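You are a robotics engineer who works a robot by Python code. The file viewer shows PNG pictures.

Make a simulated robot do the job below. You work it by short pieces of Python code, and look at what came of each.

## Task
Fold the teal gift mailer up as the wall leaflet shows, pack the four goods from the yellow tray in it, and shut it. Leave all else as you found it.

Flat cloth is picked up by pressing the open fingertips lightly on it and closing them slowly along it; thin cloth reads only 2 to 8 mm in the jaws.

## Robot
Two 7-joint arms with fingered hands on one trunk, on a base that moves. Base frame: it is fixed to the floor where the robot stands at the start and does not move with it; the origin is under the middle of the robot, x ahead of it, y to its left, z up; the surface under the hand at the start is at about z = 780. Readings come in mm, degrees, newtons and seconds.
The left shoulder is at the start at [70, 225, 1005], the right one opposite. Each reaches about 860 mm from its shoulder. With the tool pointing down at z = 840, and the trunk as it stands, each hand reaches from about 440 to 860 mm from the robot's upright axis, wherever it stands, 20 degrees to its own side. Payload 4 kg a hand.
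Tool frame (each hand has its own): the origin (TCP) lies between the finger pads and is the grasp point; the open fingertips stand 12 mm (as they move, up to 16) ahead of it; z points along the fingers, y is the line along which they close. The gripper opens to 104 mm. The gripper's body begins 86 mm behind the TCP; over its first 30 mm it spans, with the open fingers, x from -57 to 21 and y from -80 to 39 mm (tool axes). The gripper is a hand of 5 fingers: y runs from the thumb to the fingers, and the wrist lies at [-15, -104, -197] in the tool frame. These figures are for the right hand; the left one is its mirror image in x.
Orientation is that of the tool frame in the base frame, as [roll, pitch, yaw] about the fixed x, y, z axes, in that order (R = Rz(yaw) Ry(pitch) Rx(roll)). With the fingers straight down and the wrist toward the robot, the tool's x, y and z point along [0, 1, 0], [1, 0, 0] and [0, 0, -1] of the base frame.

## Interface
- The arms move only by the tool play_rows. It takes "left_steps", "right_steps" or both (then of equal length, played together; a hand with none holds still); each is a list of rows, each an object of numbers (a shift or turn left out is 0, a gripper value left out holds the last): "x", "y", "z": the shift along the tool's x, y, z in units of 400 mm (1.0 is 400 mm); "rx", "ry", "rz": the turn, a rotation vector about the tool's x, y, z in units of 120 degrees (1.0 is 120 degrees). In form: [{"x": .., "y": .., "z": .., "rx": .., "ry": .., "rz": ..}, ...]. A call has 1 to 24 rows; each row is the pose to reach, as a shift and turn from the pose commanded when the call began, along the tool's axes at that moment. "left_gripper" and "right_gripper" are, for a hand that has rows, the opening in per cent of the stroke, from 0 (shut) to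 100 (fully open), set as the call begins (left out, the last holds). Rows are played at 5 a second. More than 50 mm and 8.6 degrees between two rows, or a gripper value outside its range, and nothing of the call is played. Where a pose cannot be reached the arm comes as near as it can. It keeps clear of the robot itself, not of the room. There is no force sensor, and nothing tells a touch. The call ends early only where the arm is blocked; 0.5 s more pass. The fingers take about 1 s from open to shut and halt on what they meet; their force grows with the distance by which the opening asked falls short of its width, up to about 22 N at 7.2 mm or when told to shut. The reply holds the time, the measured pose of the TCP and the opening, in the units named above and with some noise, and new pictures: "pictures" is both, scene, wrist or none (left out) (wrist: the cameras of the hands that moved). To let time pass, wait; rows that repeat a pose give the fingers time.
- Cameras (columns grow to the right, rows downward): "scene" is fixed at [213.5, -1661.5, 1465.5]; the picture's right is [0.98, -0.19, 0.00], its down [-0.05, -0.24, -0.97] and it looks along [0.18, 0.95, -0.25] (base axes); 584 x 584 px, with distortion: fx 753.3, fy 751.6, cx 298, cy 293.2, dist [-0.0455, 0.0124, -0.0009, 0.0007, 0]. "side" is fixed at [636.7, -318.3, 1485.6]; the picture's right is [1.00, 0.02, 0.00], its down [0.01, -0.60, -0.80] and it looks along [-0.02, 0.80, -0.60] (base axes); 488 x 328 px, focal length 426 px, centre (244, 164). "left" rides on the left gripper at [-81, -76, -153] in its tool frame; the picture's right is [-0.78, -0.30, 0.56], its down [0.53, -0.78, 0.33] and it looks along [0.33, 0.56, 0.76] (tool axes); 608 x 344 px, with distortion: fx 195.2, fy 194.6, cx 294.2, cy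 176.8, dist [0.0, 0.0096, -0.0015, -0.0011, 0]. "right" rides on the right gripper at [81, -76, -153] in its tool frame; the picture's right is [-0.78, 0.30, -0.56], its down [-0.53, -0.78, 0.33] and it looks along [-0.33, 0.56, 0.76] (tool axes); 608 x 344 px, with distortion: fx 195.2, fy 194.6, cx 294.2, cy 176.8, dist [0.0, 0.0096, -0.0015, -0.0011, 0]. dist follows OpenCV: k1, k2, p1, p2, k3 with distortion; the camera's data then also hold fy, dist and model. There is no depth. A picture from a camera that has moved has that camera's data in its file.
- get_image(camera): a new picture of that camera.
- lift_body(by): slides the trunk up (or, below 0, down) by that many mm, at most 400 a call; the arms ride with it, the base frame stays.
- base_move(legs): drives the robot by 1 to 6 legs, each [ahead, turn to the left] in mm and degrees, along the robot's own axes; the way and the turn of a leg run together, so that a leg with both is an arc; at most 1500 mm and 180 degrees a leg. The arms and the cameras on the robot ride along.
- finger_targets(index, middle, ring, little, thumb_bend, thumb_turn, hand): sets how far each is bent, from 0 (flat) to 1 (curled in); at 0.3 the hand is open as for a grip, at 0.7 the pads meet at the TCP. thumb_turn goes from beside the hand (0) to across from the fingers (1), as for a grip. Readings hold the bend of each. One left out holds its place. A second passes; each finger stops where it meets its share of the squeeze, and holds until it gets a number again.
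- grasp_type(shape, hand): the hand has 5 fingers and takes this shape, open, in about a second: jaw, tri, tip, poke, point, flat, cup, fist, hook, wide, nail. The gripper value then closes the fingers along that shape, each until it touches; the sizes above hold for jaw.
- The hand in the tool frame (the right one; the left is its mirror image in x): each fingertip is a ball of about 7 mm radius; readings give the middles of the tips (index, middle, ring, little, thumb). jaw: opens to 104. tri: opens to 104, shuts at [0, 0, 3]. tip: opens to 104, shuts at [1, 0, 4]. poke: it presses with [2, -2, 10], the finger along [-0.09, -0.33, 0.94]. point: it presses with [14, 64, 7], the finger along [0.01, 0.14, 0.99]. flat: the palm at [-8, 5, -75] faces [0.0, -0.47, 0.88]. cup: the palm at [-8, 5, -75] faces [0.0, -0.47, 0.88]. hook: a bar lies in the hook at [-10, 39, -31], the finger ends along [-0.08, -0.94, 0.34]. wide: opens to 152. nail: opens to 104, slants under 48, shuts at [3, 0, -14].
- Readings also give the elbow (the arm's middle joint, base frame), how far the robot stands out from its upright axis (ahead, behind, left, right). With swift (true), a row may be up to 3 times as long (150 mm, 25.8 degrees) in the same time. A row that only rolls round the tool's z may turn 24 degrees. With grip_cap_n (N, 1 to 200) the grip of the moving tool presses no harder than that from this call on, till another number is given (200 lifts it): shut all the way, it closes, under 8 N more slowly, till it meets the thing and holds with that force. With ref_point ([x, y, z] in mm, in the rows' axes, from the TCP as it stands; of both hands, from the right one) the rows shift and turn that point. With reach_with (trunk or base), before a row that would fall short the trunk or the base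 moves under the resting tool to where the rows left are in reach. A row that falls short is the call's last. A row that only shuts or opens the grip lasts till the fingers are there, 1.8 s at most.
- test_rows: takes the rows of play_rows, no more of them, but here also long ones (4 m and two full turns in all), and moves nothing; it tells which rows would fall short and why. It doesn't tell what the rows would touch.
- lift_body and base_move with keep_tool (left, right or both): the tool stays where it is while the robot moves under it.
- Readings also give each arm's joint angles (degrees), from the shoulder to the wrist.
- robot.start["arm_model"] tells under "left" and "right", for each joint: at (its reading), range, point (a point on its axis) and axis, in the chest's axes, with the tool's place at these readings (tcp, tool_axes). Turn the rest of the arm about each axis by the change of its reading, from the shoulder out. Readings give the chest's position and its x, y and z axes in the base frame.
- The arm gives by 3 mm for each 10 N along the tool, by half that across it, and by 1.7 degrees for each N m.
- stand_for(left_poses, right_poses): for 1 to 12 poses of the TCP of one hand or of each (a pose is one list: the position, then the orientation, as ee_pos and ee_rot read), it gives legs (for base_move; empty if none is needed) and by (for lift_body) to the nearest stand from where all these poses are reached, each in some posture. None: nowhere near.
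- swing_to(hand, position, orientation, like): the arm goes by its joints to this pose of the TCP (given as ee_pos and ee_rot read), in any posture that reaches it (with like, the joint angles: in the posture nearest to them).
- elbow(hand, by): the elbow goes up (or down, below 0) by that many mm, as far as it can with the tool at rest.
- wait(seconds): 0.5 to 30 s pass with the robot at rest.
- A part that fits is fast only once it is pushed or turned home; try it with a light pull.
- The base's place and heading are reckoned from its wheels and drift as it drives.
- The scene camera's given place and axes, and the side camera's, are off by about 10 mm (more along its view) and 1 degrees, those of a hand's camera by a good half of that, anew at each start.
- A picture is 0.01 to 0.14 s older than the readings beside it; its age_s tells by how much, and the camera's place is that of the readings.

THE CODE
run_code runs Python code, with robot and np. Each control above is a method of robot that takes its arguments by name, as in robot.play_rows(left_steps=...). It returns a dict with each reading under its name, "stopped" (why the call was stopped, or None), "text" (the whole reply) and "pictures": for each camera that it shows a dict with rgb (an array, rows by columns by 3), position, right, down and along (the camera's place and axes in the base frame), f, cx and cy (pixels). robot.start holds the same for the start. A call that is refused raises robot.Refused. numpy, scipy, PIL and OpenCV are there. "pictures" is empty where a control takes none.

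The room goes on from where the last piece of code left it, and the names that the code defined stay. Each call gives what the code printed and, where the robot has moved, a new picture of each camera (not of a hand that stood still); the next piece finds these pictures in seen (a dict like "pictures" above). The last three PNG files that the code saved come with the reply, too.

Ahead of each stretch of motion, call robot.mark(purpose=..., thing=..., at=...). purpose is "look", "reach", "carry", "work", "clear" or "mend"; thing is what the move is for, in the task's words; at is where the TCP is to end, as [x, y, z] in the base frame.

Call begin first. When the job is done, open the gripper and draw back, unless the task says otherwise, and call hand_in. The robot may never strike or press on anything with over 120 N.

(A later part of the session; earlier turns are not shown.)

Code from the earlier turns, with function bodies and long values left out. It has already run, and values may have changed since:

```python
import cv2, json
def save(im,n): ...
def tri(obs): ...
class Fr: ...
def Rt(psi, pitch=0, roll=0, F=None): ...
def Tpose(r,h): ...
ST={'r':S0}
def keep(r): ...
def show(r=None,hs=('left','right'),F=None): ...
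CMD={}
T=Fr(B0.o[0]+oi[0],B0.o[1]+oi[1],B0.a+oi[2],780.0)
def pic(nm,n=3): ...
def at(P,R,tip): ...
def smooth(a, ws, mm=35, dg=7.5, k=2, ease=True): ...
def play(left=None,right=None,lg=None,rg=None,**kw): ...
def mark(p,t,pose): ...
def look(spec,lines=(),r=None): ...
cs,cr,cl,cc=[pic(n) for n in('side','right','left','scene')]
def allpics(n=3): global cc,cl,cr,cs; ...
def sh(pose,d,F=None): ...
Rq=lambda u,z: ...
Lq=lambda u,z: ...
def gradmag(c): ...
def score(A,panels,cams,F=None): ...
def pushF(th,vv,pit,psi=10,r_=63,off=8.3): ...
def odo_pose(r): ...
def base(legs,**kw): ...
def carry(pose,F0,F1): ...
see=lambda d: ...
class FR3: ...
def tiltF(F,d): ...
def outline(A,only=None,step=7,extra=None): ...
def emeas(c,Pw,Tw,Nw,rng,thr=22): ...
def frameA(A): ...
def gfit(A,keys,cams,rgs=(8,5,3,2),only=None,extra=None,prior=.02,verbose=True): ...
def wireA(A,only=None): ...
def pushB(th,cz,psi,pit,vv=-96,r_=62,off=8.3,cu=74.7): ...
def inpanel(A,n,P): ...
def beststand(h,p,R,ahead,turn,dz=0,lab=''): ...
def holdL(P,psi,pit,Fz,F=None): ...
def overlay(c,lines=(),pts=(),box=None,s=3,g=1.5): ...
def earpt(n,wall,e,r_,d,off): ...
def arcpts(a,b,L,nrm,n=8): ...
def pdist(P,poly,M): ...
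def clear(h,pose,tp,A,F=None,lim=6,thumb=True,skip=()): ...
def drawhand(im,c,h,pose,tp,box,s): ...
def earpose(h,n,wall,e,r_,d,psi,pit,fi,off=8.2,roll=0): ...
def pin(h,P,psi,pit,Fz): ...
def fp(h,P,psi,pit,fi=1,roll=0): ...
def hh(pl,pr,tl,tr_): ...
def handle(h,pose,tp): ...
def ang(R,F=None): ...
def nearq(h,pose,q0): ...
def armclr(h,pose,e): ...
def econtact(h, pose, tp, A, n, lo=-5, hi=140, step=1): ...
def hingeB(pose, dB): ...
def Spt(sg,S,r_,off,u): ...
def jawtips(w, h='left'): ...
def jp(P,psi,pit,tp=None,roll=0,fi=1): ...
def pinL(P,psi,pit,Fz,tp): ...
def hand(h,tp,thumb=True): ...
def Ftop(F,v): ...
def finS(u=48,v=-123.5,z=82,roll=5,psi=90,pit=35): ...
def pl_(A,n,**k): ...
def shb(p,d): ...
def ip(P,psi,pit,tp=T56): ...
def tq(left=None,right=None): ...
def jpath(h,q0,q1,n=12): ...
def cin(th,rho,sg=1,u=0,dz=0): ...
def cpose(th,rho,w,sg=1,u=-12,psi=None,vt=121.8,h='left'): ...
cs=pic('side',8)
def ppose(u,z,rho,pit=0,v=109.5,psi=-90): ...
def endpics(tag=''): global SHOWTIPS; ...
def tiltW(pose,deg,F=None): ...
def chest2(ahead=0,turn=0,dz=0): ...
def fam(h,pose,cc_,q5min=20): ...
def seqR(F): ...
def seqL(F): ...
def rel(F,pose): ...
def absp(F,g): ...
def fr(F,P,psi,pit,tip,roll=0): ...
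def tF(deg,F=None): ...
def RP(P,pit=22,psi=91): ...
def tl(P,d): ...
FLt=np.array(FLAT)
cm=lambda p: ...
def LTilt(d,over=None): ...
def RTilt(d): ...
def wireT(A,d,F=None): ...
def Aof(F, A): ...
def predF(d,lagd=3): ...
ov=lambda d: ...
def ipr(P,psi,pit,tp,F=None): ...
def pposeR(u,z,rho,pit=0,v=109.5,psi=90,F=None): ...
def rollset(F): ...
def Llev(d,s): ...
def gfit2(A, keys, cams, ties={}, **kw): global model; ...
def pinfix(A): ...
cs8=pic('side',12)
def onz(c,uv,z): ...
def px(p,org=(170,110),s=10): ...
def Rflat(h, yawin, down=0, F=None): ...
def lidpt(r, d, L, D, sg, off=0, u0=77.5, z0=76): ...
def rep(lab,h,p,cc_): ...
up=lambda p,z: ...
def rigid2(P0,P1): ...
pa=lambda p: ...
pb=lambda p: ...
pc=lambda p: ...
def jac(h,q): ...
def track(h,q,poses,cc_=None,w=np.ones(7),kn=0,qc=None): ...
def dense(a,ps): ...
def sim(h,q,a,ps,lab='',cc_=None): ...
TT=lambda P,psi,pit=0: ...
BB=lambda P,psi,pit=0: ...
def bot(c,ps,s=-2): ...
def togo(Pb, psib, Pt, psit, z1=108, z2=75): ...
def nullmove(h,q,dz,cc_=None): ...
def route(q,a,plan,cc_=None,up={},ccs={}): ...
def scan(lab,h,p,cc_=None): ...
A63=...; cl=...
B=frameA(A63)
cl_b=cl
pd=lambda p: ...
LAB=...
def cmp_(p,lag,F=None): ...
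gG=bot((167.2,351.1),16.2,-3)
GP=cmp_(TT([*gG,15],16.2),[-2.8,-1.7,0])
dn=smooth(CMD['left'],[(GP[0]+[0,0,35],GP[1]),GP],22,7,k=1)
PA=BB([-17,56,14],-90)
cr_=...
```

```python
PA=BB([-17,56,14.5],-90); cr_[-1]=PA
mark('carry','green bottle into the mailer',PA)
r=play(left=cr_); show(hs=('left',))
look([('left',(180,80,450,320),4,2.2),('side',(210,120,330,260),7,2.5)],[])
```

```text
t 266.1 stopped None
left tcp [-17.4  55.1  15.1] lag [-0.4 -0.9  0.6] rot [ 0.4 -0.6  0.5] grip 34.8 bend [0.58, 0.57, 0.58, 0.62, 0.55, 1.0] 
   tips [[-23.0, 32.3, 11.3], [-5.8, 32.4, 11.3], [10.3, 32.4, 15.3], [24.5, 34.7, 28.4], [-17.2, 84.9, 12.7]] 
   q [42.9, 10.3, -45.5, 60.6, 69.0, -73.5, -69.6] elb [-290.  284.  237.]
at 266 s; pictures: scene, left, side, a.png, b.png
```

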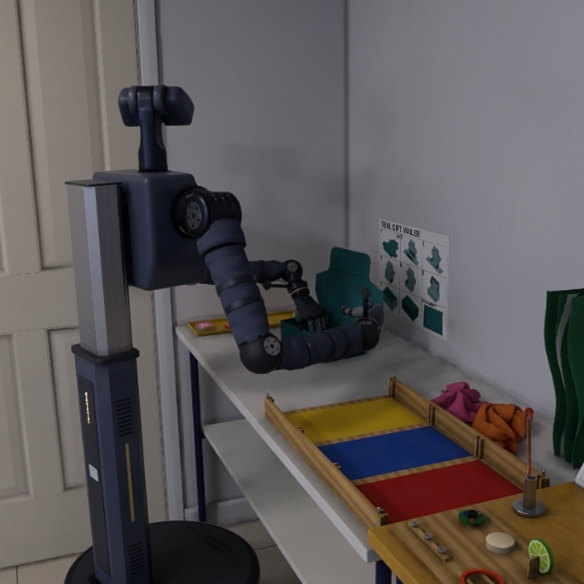

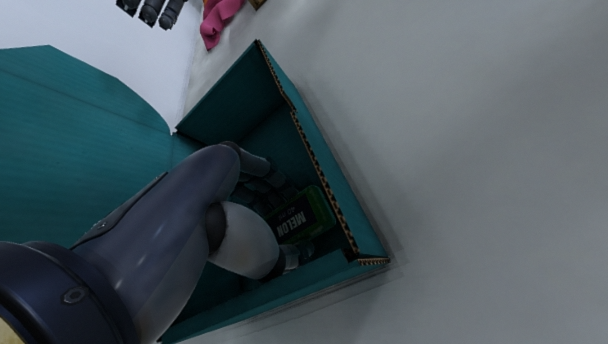

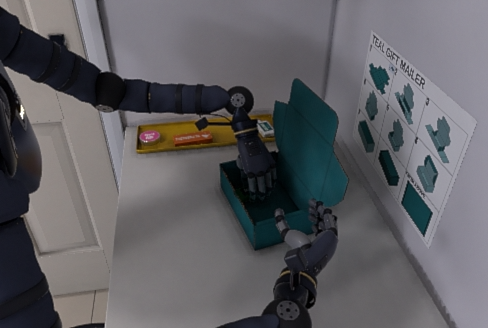

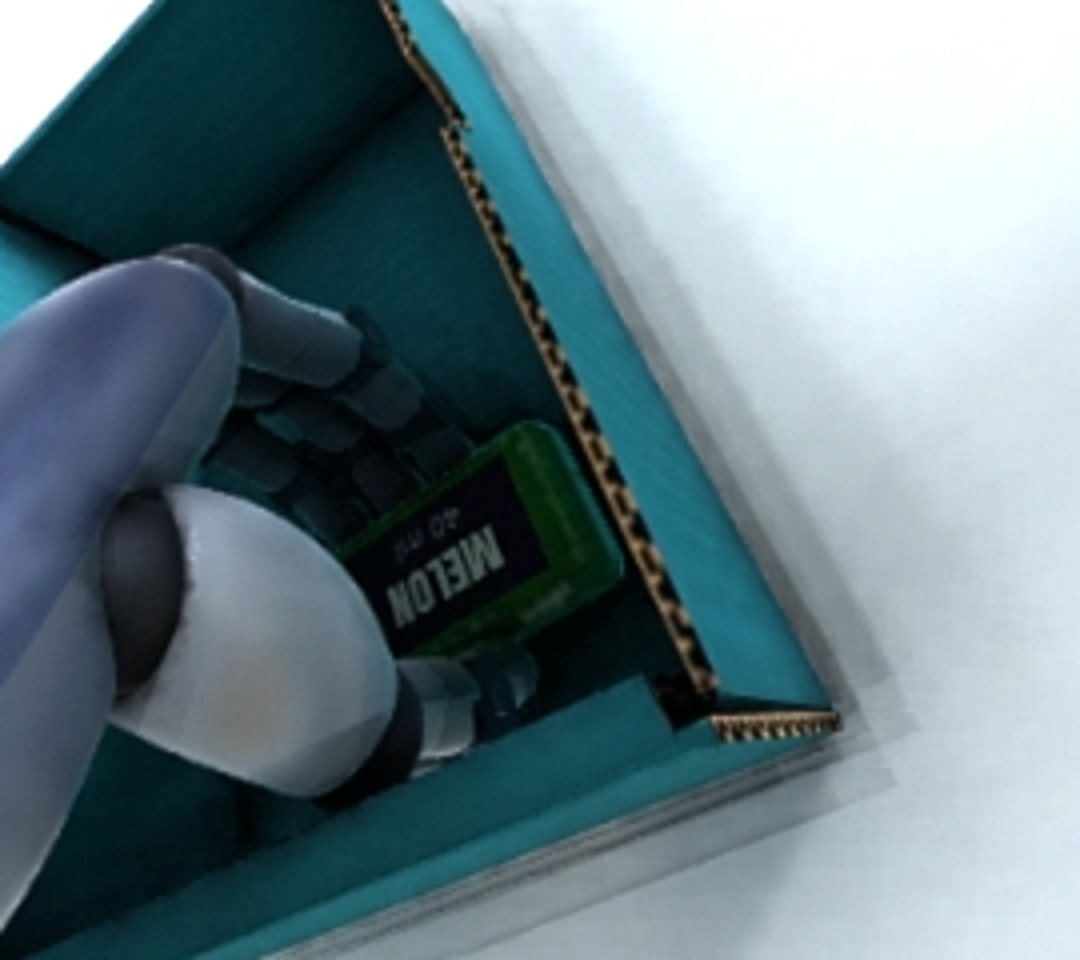

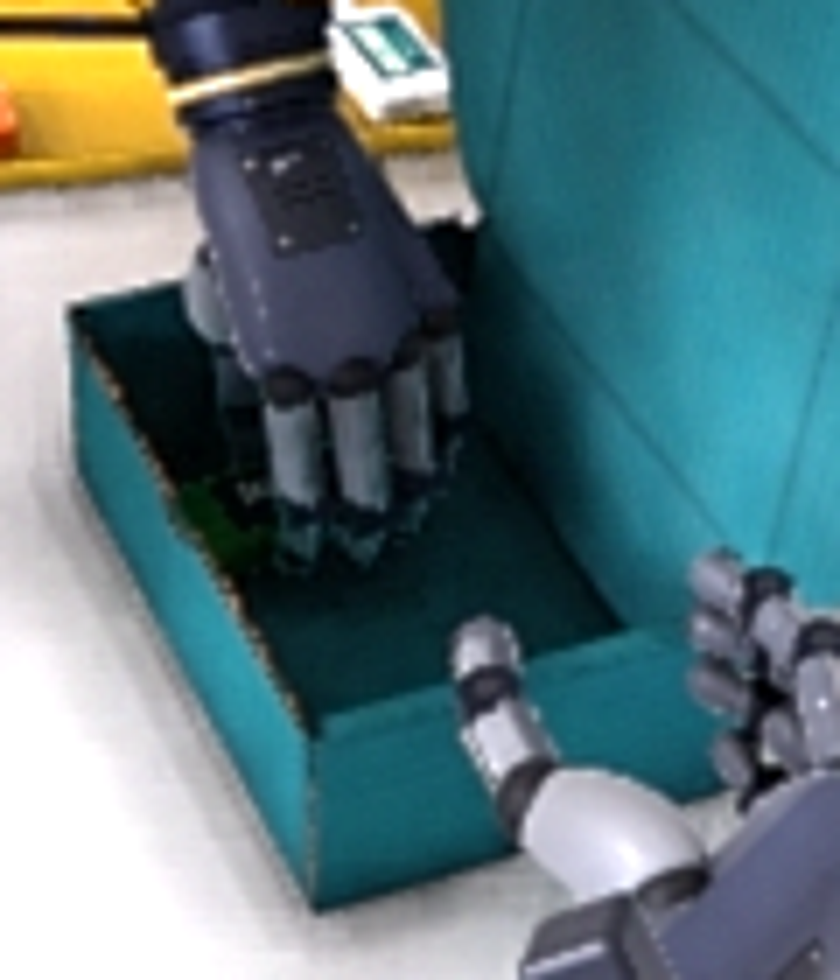

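```python
def ty(p,y,z=None):
    P=p[0]+p[1][:,1]*y
    if z is not None: P=np.r_[P[:2],780+z]
    return (P,p[1])
W0=TT([*bot((263.4,353.5),12.6,-2),0],12.6); lagL=[-3,0,0]
l0=CMD['left']; LW=cmp_(ty(W0,-2.8,48),lagL)
ls=[sh(l0,[0,1,0])]*2+smooth(sh(l0,[0,1,0]),[BB([-17,57,98],-90),BB([-14,115,108],-78),BB([10,245,104],-32),TT([235,345,85],8),LW],34,7.8,k=1)
print(len(ls),[x for x in [clear('left',p,jawtips(52),A63,lim=6) for p in ls[2:]] if x])
sim('left',ST['r']['left_joint angles'],l0,ls,'white'); t=tq(left=ls); print(t)
if 'every row' in t:
    mark('reach','white bottle in the yellow tray',LW)
    r=play(left=ls,lg=34); show(hs=('left',),F=T); cl=pic('left',6)
    save(overlay(cl,[],[],(230,110,390,290),6,1.7),'a.png'); look([('side',(210,100,330,260),6,2.5)]*1,[]) if False else None
```

```text
18 [['Il:t8 4'], ['Il:t8 6']]
white      q [ 49  16 -29  47  30 -52   3] mg 33(j2) |q6|min 52 err 0.0 elb [-144.  276.  269.] vmax 326 zmin 238 clr [47 64]
every row is in reach
t 271.0 stopped None
left tcp [263.9 353.1  51.8] lag [-0.2  2.1  3.8] rot [0.3 0.2 0.4] grip 51.5 bend [0.5, 0.5, 0.5, 0.51, 0.5, 1.0] 
   tips [[296.7, 354.7, 48.2], [294.1, 371.1, 48.4], [289.8, 387.6, 51.8], [288.3, 403.1, 64.3], [230.6, 345.1, 49.1]] 
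   q [48.4, 16.7, -28.2, 48.1, 29.0, -53.0, 3.4] elb [-145.  277.  269.]
at 271 s; pictures: scene, left, side, a.png
```

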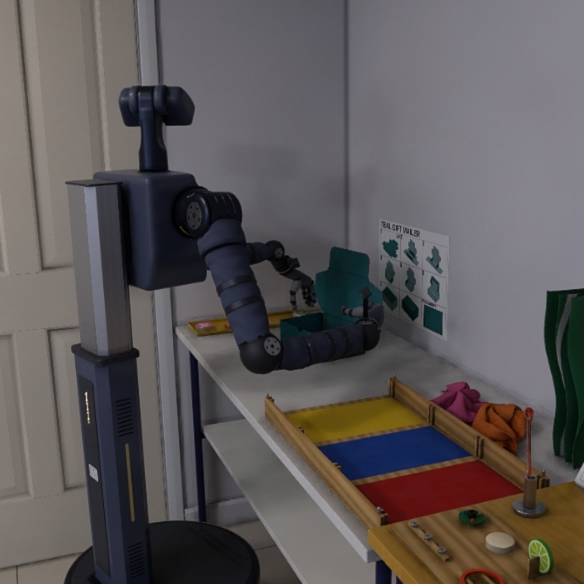

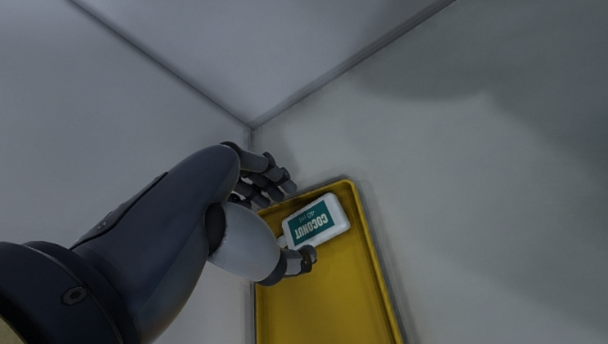

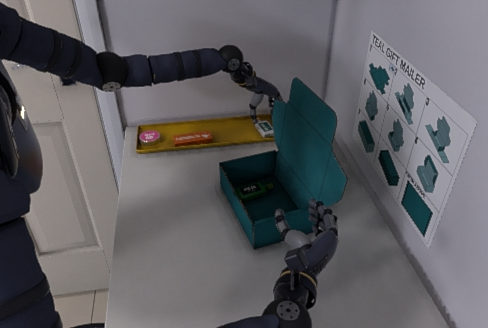

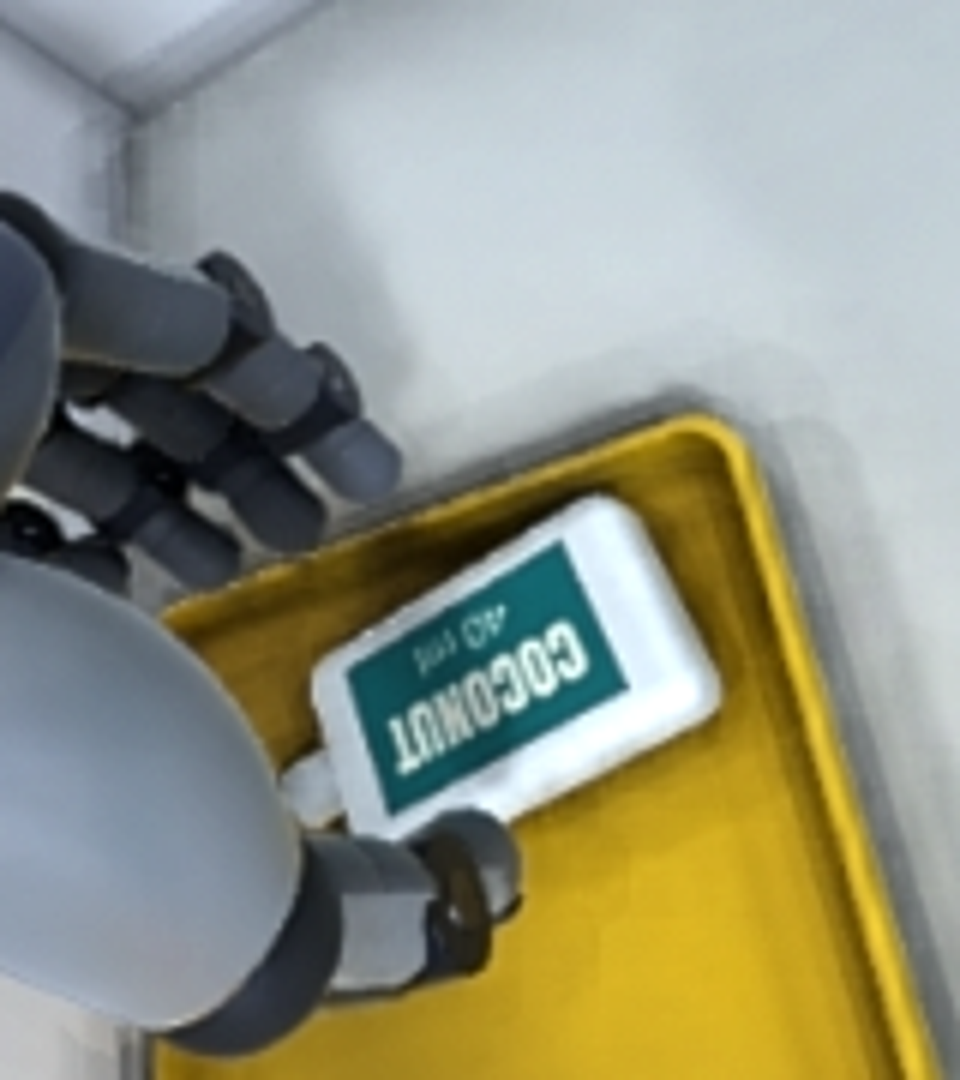

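```python
pe=lambda p:px(p,(230,110),6)
Q=onz(cl,pe([(390,817),(347,668),(563,540),(630,689)]),21); cW=Q.mean(0); yW=np.degrees(np.arctan2(*((Q[0]+Q[1]-Q[2]-Q[3])[[1,0]])))-90
print(cW.round(1),yW.round(1),np.linalg.norm(Q-np.roll(Q,1,0),axis=1).round(1),'rim',onz(cl,pe([(260,572),(470,495),(640,432)]),11.5).round(1).tolist())
allpics(); A64=gfit(A63,['u','v','yaw','B'],[cs,cc],rgs=(6,4,3,2))
W0=TT([*bot(cW[:2],yW,-1),0],yW); lagL=[-0.8,2,3.2]
dn=[cmp_(ty(W0,y,z),lagL) for y,z in((-1.5,40),(-2,28),(-3,23),(-8,20),(-13,16.5))]
if abs(cW[0]-263.4)<5:
    mark('reach','white bottle in the yellow tray',dn[-1])
    r=play(left=dn); show(hs=('left',),F=T)
    r=play(left=[dn[-1]]*3,lg=0,grip_cap_n=12); show(hs=('left',),F=T); print(r['left_fingertips'])
    look([('left',(200,120,420,300),5,1.7)],[])
```

```text
[263.3 352.1  21. ] 12.5 [49.  28.2 48.4 28. ] rim [[300.9, 404.8, 11.5], [300.8, 352.4, 11.5], [300.8, 316.6, 11.5]]
u=194.3±0.4 v=27.8±0.6 yaw=11.8±0.1 B=85.2±0.1 n [125, 92] med 0.41
t 272.4 stopped None
left tcp [247.5 346.2  16.2] lag [-4.2 -0.1  2.9] rot [0.4 0.1 0.5] grip 51.5 bend [0.5, 0.5, 0.5, 0.51, 0.5, 1.0] 
   tips [[280.3, 347.9, 12.7], [277.7, 364.2, 12.9], [273.4, 380.7, 16.3], [271.8, 396.2, 28.8], [214.1, 338.2, 13.4]] 
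   q [44.2, 16.7, -28.3, 48.9, 27.8, -49.5, 4.2] elb [-161.  269.  249.]
t 273.5 stopped None
left tcp [247.8 346.   16.4] lag [-3.9 -0.3  3.1] rot [ 0.4 -0.1  0.5] grip 37.6 bend [0.56, 0.57, 0.58, 0.61, 0.55, 1.0] 
   tips [[273.4, 346.3, 12.6], [268.8, 361.9, 12.4], [264.3, 378.5, 16.6], [259.7, 391.3, 28.4], [219.9, 339.1, 12.9]] 
   q [44.3, 16.7, -28.3, 48.9, 27.9, -49.4, 4.2] elb [-161.  269.  249.]
[[-5.5, 25.0, 3.8], [10.7, 24.1, 4.2], [27.9, 23.4, 0.1], [41.5, 21.9, -11.6], [-0.5, -28.7, 3.4]]
at 273 s; pictures: scene, left, side, a.png
```

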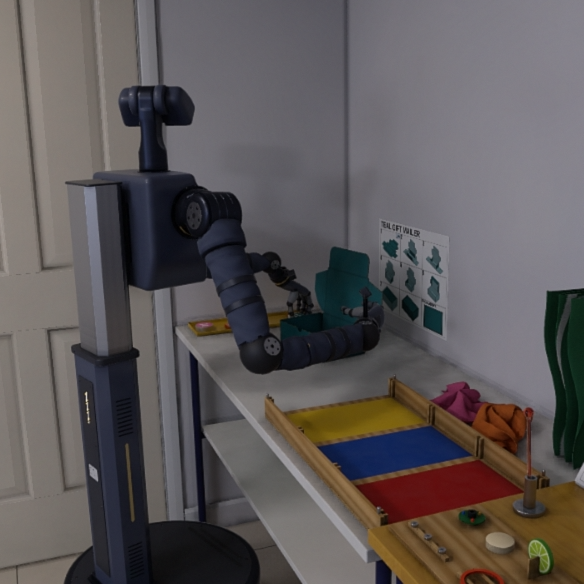

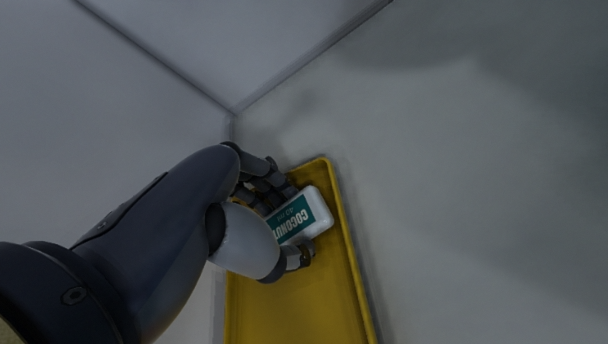

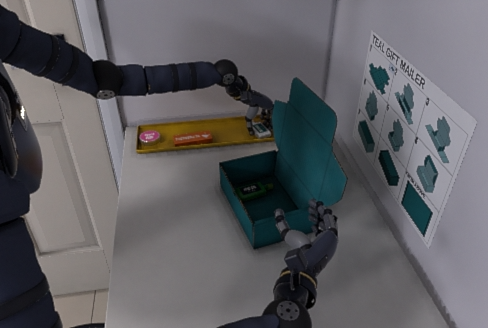

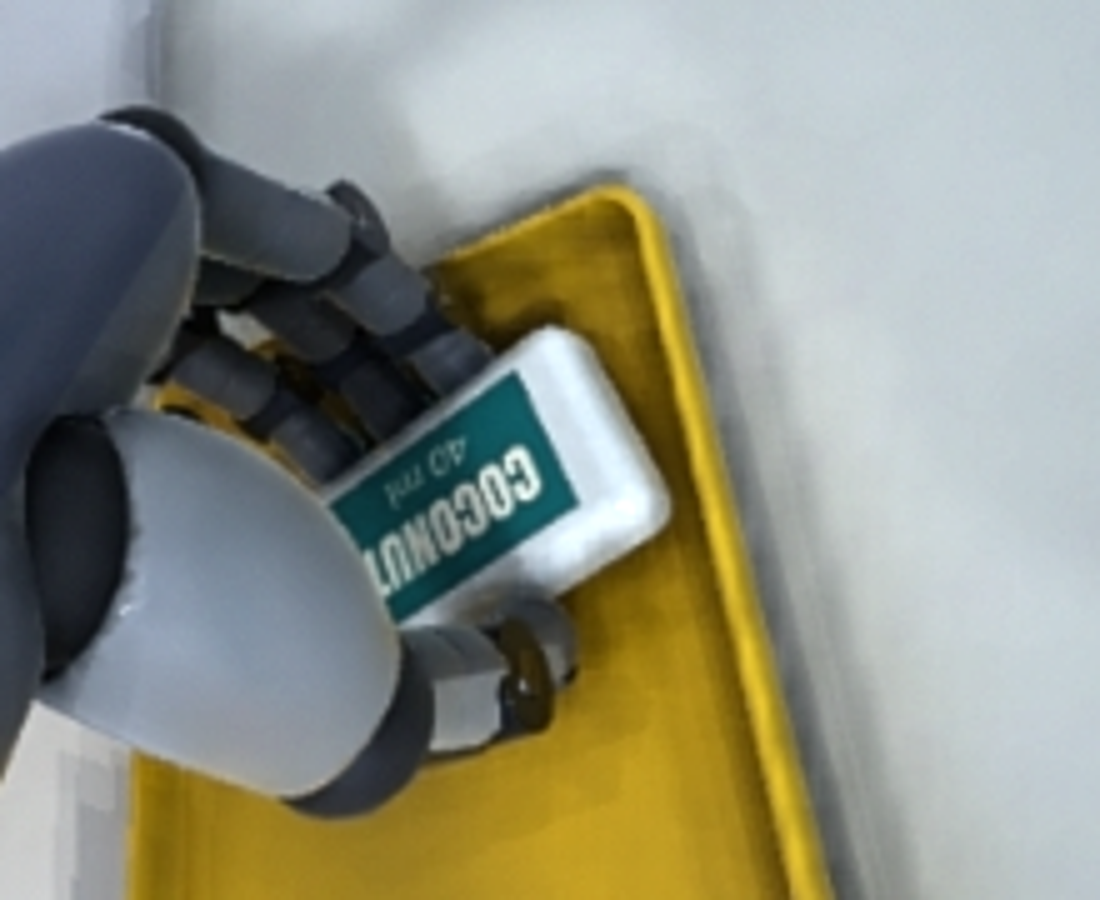

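```python
B=frameA(A64); cs=pic('side',10)
def botwire(F,c,ps,z=20):
    G=sub2(F,c,ps); return [G(np.array([(-36,-19),(-36,19),(30,19),(30,-19),(-36,-19)]),z),G(np.array([(-24.3,-14),(-24.3,14),(24.3,14),(24.3,-14),(-24.3,-14)]),z),G(np.array([(30,0),(68,0)]),z-9)]
def sub2(F,c,ps):
    a=np.radians(ps); M=np.array([[np.cos(a),-np.sin(a)],[np.sin(a),np.cos(a)]])
    return lambda P,z:F.w(np.c_[P@M.T+c,np.full(len(P),z)])
Bo=frameA(A63); cg=B.l(Bo.w([-14.4,58.6,0]))[:2]; print(cg)
save(overlay(cs,wireA(A64)+botwire(B,cg,0),[],(215,150,305,225),12,3.5),'a.png')
save(overlay(cs,[],[],(215,150,305,225),12,3.5),'b.png')
```

```text
[-14.86803728  51.94934172]
at 273 s; pictures: a.png, b.png
```

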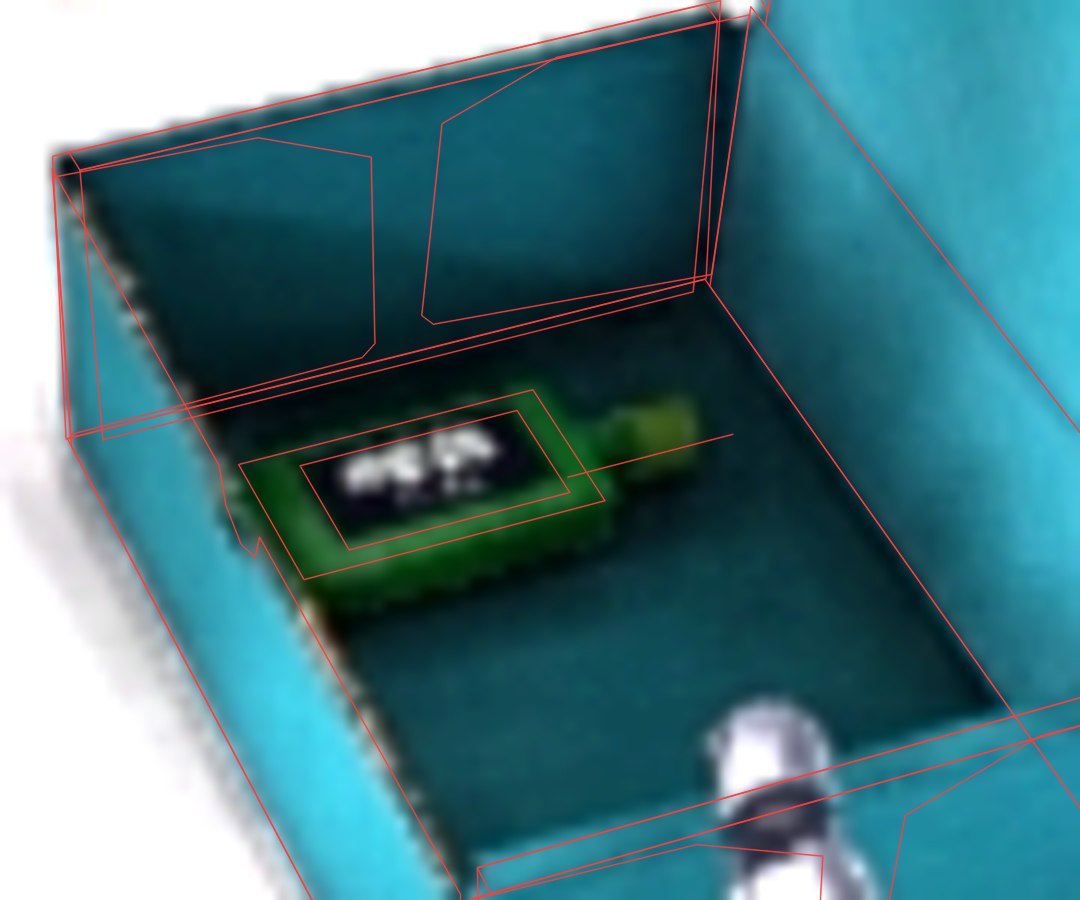

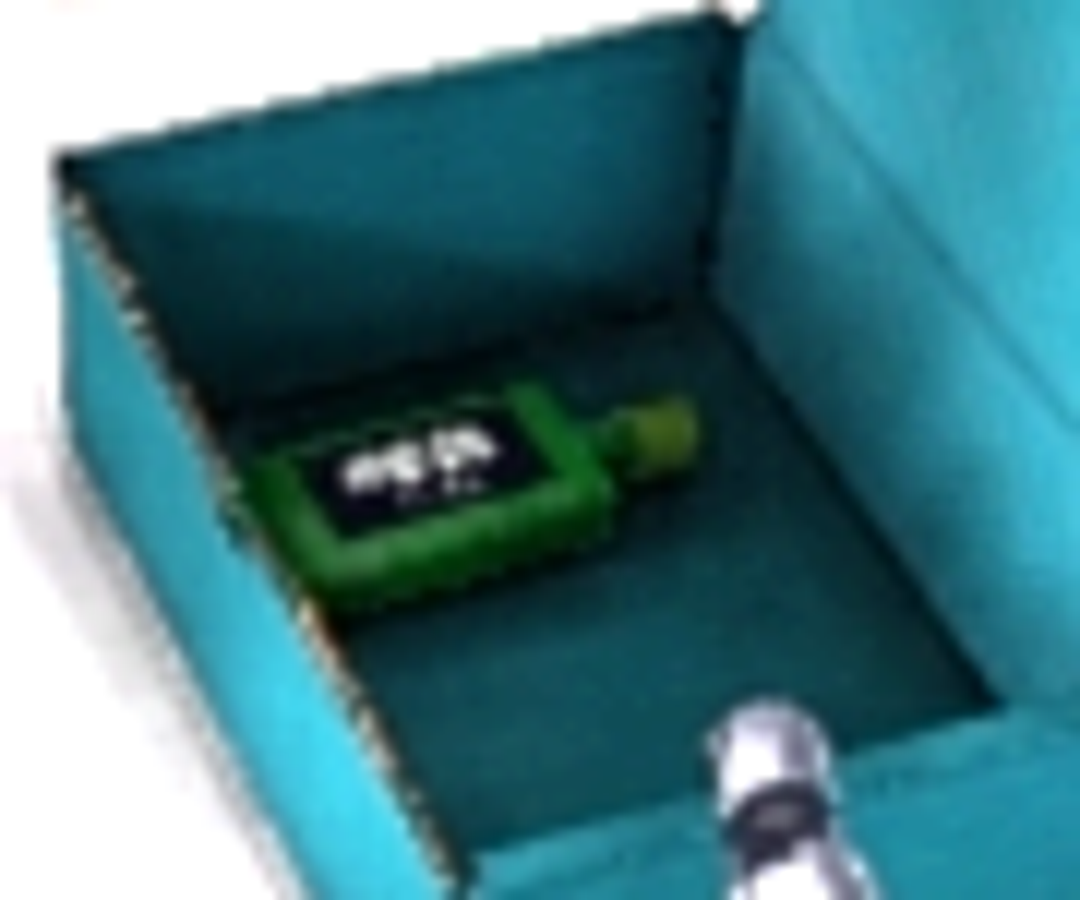

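```python
g0=CMD['left']; PB=BB([-17,-3.8,14.6],-90)
cr_=smooth(g0,[(g0[0]+[0,0,50],g0[1]),TT([215,335,90],5),BB([6,235,108],-34),BB([-15,100,112],-80),BB([-17,-3.8,104],-90),BB([-17,-3.8,30],-90)],34,7.8,k=1)+[BB([-17,-3.8,19],-90),PB]
print(len(cr_),[x for x in [clear('left',p,jawtips(40),A64,lim=8) for p in cr_] if x]); print([B.l(p[0]).round().tolist() for p in cr_])
sim('left',ST['r']['left_joint angles'],g0,cr_,'white'); print(min(hh(p,Tpose(ST['r'],'right'),jawtips(40),jawtips(50,'right')) for p in cr_))
mark('carry','white bottle into the mailer',PB)
r=play(left=cr_); show(hs=('left',))
look([('left',(180,80,450,320),4,2.5),('side',(210,120,330,260),7,2.5)],[])
```

```text
20 [['floor:i8 6'], ['floor:i8 2', 'table:i8 4']]
[[121.0, 300.0, 32.0], [115.0, 299.0, 64.0], [89.0, 296.0, 85.0], [64.0, 281.0, 94.0], [42.0, 264.0, 100.0], [20.0, 246.0, 105.0], [6.0, 226.0, 108.0], [1.0, 204.0, 109.0], [-2.0, 181.0, 110.0], [-6.0, 159.0, 110.0], [-9.0, 136.0, 111.0], [-13.0, 113.0, 112.0], [-15.0, 81.0, 111.0], [-16.0, 48.0, 108.0], [-17.0, 14.0, 105.0], [-17.0, -4.0, 81.0], [-17.0, -4.0, 47.0], [-17.0, -4.0, 30.0], [-17.0, -4.0, 19.0], [-17.0, -4.0, 15.0]]
white      q [ 44   4 -47  56  67 -72 -68] mg 27(j2) |q6|min 50 err 0.0 elb [-129.  201.  239.] vmax 325 zmin 238 clr [49 68]
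128.74278924611627
t 278.0 stopped None
left tcp [-16.6  -3.5  14.2] lag [ 0.4  0.3 -0.4] rot [ 0.1 -0.1  0.5] grip 35.3 bend [0.58, 0.58, 0.58, 0.62, 0.55, 1.0] 
   tips [[-22.8, -27.7, 9.6], [-6.8, -27.6, 10.9], [11.9, -27.2, 14.6], [25.5, -23.1, 25.9], [-15.3, 24.3, 11.7]] 
   q [44.6, 4.2, -48.1, 56.5, 67.4, -71.4, -67.3] elb [-279.  234.  238.]
at 278 s; pictures: scene, left, side, a.png, b.png
```

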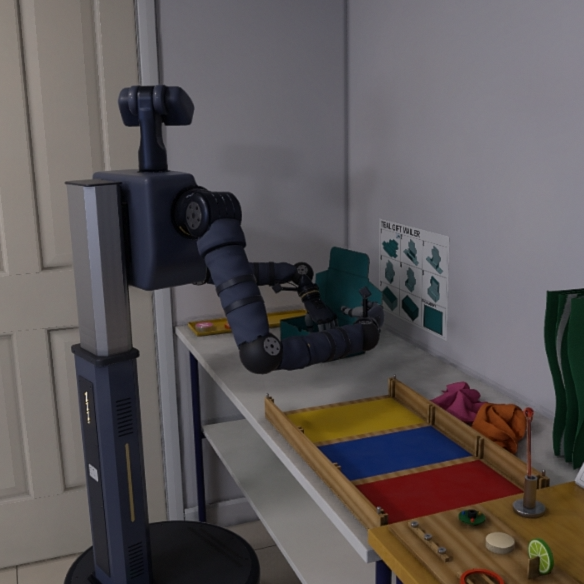

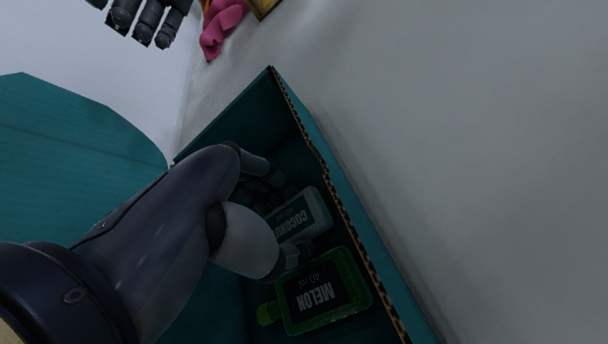

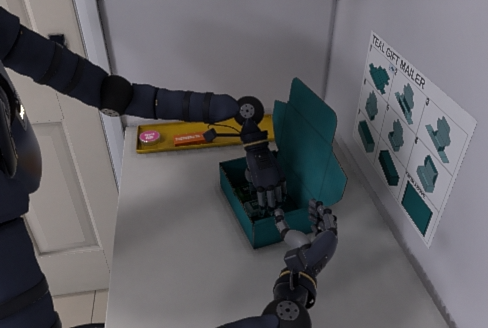

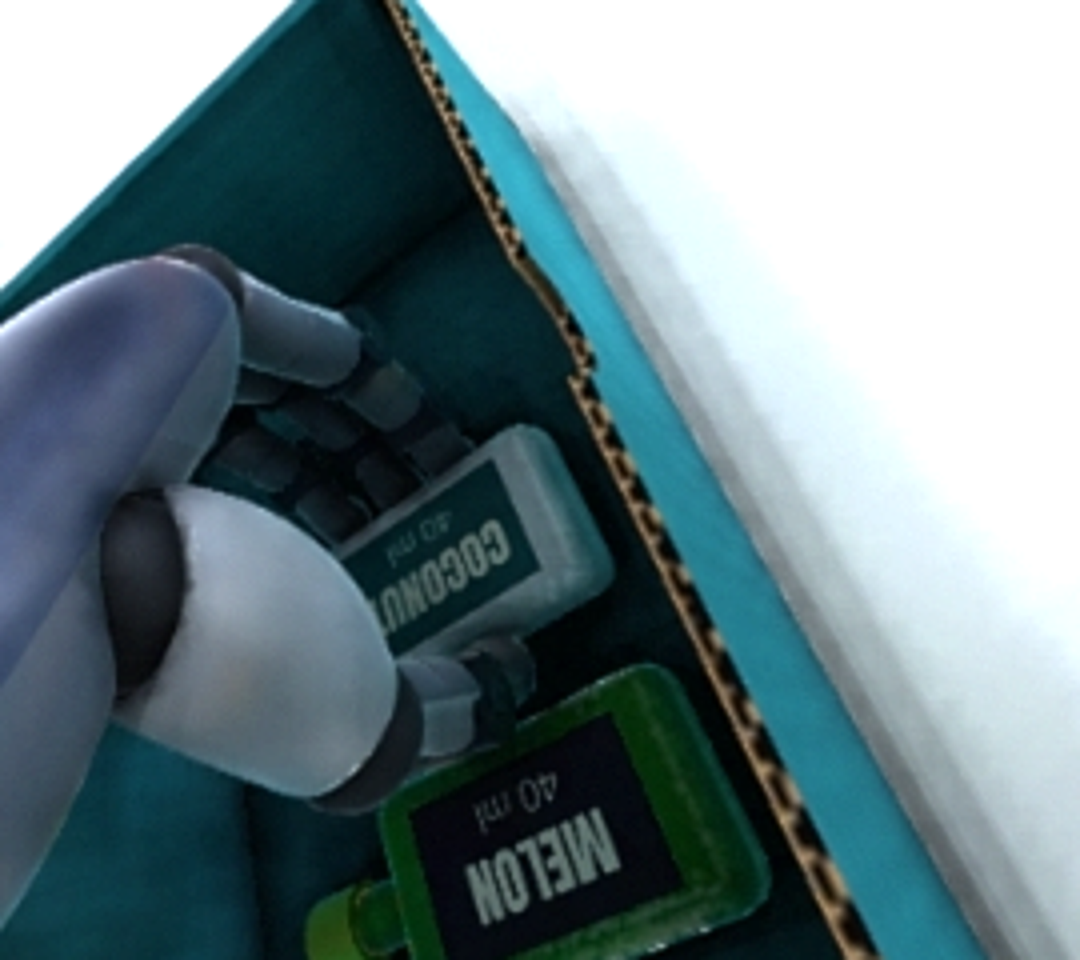

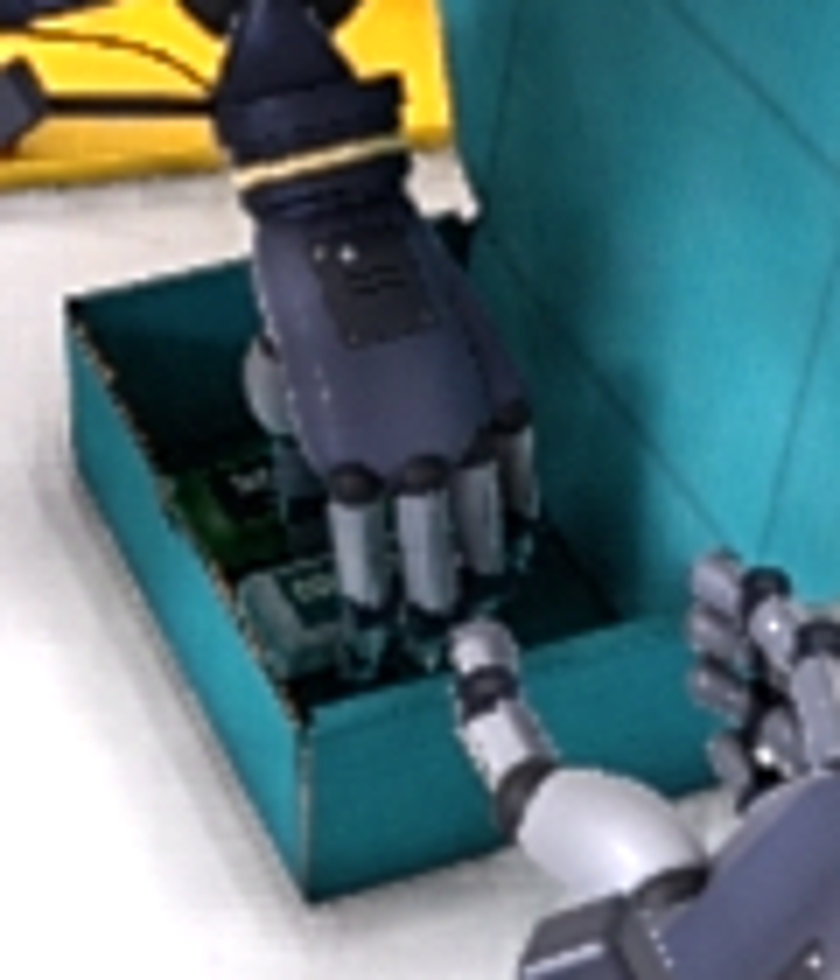

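```python
l0=CMD['left']; LT_=TT([-81.5,366,70],68)
ls=[sh(l0,[0,1,0])]*2+smooth(sh(l0,[0,1,0]),[BB([-17,-2,60],-90),BB([-18,6,106],-82),TT([60,190,112],-12),LT_],40,8.2,k=1)
print(len(ls),[x for x in [clear('left',p,jawtips(48),A64,lim=10) for p in ls[2:]] if x])
q=sim('left',ST['r']['left_joint angles'],l0,ls,'tin'); t=tq(left=ls); print(t)
print(clear('left',TT([-81.5,366,14],68),jawtips(76),A64,lim=1),hh(BB([-3,-60,15],0),Tpose(ST['r'],'right'),jawtips(60),jawtips(50,'right')),hh(BB([-3,-60,15],0),Tpose(ST['r'],'right'),jawtips(60),FLt))
if 'every row' in t:
    mark('reach','pink tin in the yellow tray',LT_)
    r=play(left=ls,lg=31); show(hs=('left',),F=T); cl=pic('left',6)
    save(overlay(cl,[],[],(200,110,420,320),5,1.7),'a.png')
```

```text
23 [['WALL 33'], ['WALL 25']]
tin        q [ -9  31  -2 124  -2 -93  62] mg 18(j4) |q6|min 72 err 0.0 elb [-433.  267.  183.] vmax 321 zmin 183 clr [40 87]
every row is in reach
['WALL 20'] 24.228279471322296 105.26945917886374
t 284.5 stopped None
left tcp [-82.9 364.   71.4] lag [-1.4 -2.   1.4] rot [ 0.6 -0.   0.4] grip 46.7 bend [0.52, 0.52, 0.52, 0.52, 0.51, 1.0] 
   tips [[-66.4, 389.6, 67.5], [-81.4, 396.8, 67.8], [-97.7, 402.8, 70.9], [-110.1, 410.3, 83.7], [-94.9, 334.8, 69.2]] 
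   q [-9.7, 30.7, -2.4, 125.0, -3.4, -93.7, 62.3] elb [-434.  263.  180.]
at 285 s; pictures: scene, left, side, a.png
```

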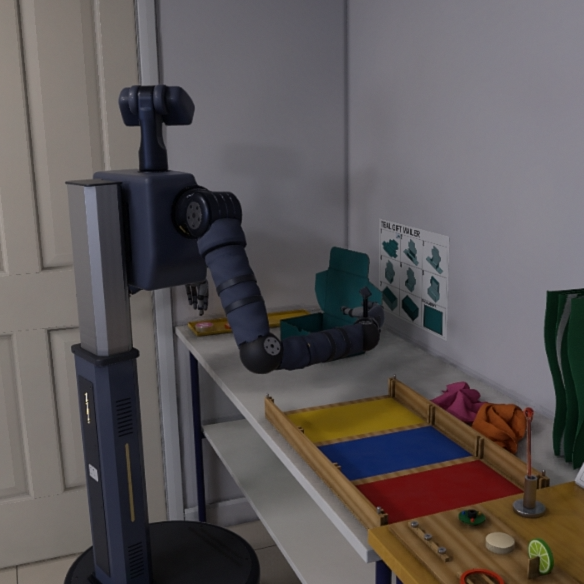

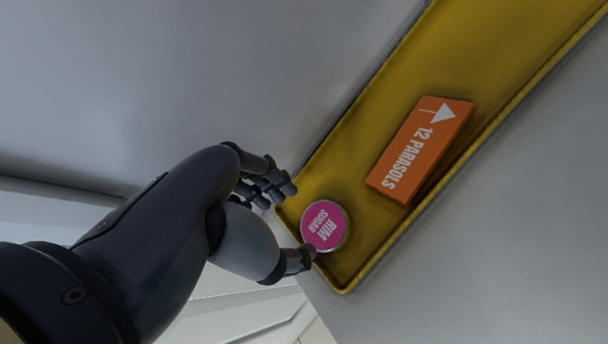

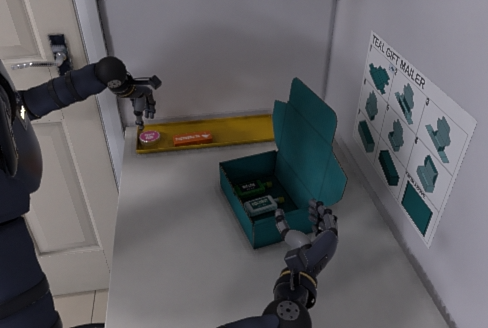

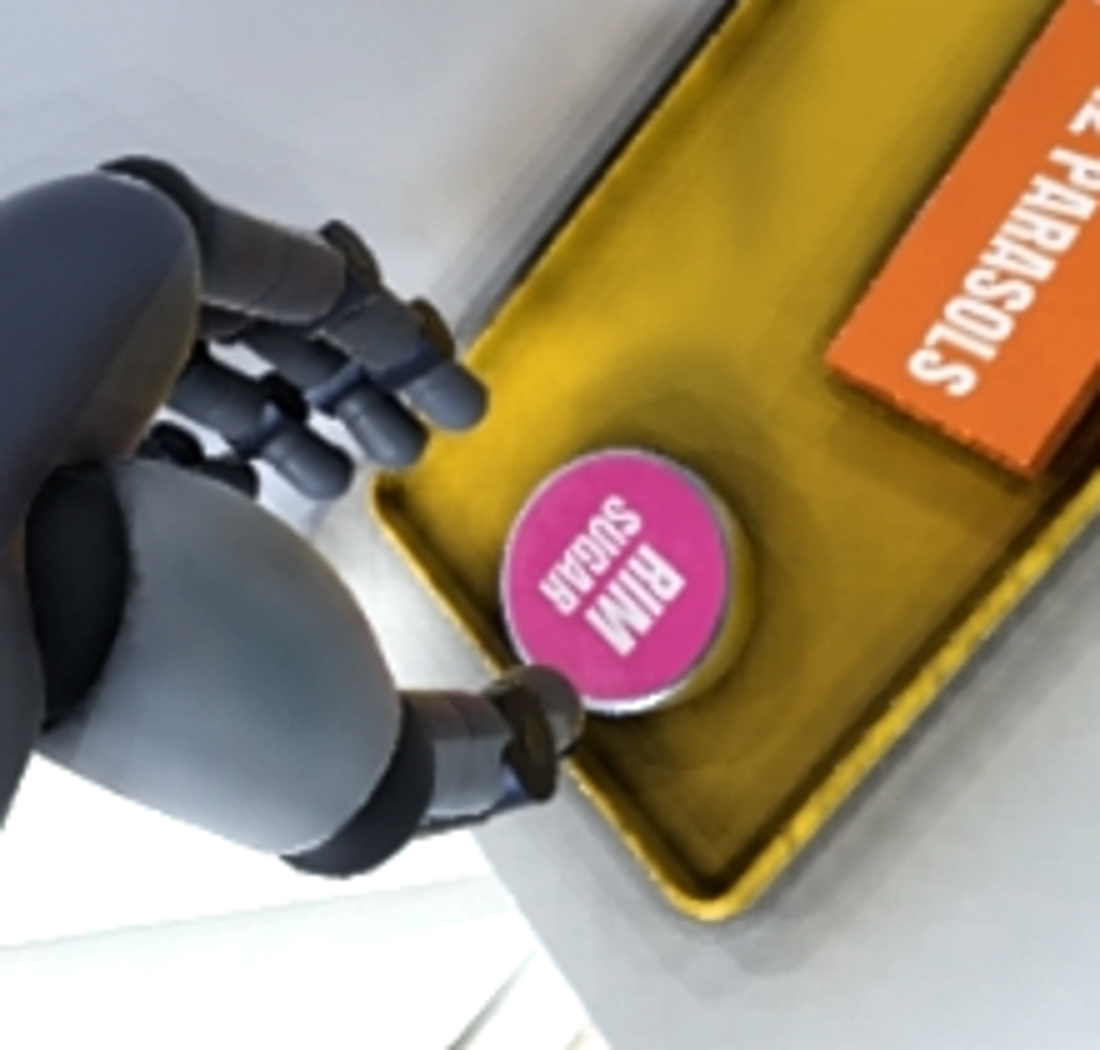

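```python
pf=lambda p:px(p,(200,110),5); cl_c=cl; cs=pic('side',10)
def pinkc(c,box):
    im=c['rgb'].astype(float); x0,y0,x1,y1=box; s=im[y0:y1,x0:x1]; m=((s[...,0]>s[...,1]*1.45)&(s[...,2]>s[...,1]*1.1)).astype(np.uint8)
    cn=max(cv2.findContours(m,cv2.RETR_EXTERNAL,cv2.CHAIN_APPROX_NONE)[0],key=len); return cv2.convexHull(cn)[:,0]+[x0,y0]
def circ(Q):
    A=np.c_[2*Q[:,:2],np.ones(len(Q))]; x=np.linalg.lstsq(A,(Q[:,:2]**2).sum(1),rcond=None)[0]; return x[:2].round(1),np.sqrt(x[2]+x[0]**2+x[1]**2).round(1)
rimpts=pf([(502,585),(540,482),(620,447),(700,480),(735,570),(705,665),(615,715)]); hs_=pinkc(cs,(135,125,165,148))
for z in(16,19,22,25): print(z,'left',circ(onz(cl_c,rimpts,z)),'side',circ(onz(cs,hs_,z)))
print('foot',onz(cl_c,pf([(752,590),(725,660)]),3).round(1).tolist())
print('rim',onz(cl_c,pf([(378,490),(480,650),(600,800),(710,912),(900,720)]),11.5).round(1).tolist())
save(overlay(cl_c,[],[],(355,85,485,215),8,1.5),'a.png')
```

```text
16 left (array([-79.9, 364.4]), np.float64(29.4)) side (array([-82. , 367.4]), np.float64(25.7))
19 left (array([-79.2, 362.9]), np.float64(29.0)) side (array([-81.5, 362.8]), np.float64(25.6))
22 left (array([-78.5, 361.5]), np.float64(28.6)) side (array([-81.1, 358.1]), np.float64(25.5))
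25 left (array([-77.8, 360.1]), np.float64(28.1)) side (array([-80.6, 353.5]), np.float64(25.4))
foot [[-62.4, 342.2, 3.0], [-77.7, 336.9, 3.0]]
rim [[-112.0, 436.4, 11.5], [-117.4, 380.0, 11.5], [-116.9, 335.1, 11.5], [-113.3, 305.5, 11.5], [-60.5, 302.8, 11.5]]
at 285 s; pictures: a.png
```

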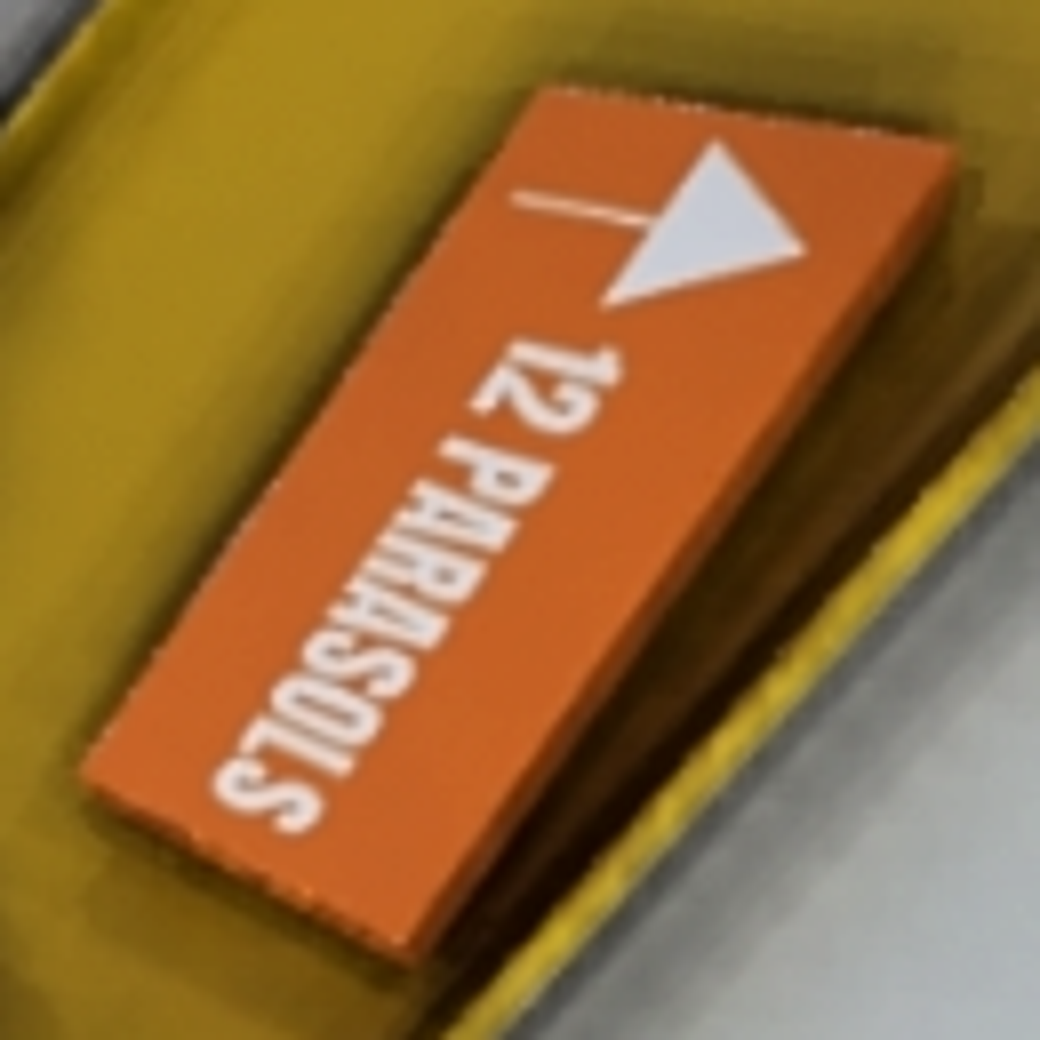

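```python
pg=lambda p:px(p,(355,85),8)
Qc=onz(cl_c,pg([(80,772),(540,88),(958,148),(405,950)]),17); print(Qc.round(1).tolist(),Qc.mean(0).round(1),np.linalg.norm(Qc-np.roll(Qc,1,0),axis=1).round(1))
mark('reach','right dust flap of the lid',CMD['right'])
r=keep(robot.grasp_type(shape='flat',hand='right'))
R_=Rt(68,F=T); GP=cmp_(at(T.w([-79.7,363.5,14.5]),R_,[1.5,0,0]),[-1.4,-1.2,1.4])
dn=smooth(CMD['left'],[(GP[0]+[0,0,35],GP[1]),GP],18,7,k=1)
mark('reach','pink tin in the yellow tray',GP)
r=play(left=dn,lg=49); show(hs=('left',),F=T)
r=play(left=[GP]*3,lg=0,grip_cap_n=12); show(hs=('left',),F=T); print(r['left_fingertips'])
look([('left',(200,120,420,300),5,1.7)],[])
```

```text
[[-12.9, 357.4, 17.0], [94.0, 368.7, 17.0], [98.6, 324.8, 17.0], [-9.2, 313.2, 17.0]] [ 42.6 341.   17. ] [ 44.3 107.5  44.2 108.4]
t 286.9 stopped None
left tcp [-80.5 362.   14.7] lag [-3.6 -2.1  1.6] rot [ 0.7 -0.1  0.5] grip 74.2 bend [0.41, 0.42, 0.42, 0.42, 0.42, 0.99] 
   tips [[-59.2, 400.9, 11.9], [-74.4, 407.3, 11.0], [-90.2, 413.3, 14.5], [-102.4, 419.6, 29.5], [-96.6, 320.4, 12.3]] 
   q [-11.3, 28.6, -5.7, 116.5, -7.5, -84.1, 65.8] elb [-442.  253.  178.]
t 288.0 stopped None
left tcp [-78.7 361.5  15.9] lag [-1.8 -2.6  2.8] rot [ 0.6 -0.3  0.4] grip 53.6 bend [0.51, 0.51, 0.53, 0.47, 0.49, 1.0] 
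   tips [[-61.2, 389.4, 11.9], [-76.8, 395.6, 12.4], [-93.7, 399.6, 16.0], [-104.7, 411.5, 27.4], [-92.1, 326.2, 12.9]] 
   q [-11.4, 28.6, -5.7, 116.6, -7.3, -84.1, 65.8] elb [-442.  253.  178.]
[[-6.1, 32.3, 4.4], [10.7, 32.3, 3.9], [27.9, 29.9, 0.3], [42.5, 37.0, -11.0], [-0.6, -37.8, 2.5]]
at 288 s; pictures: scene, right, left, side, a.png
```

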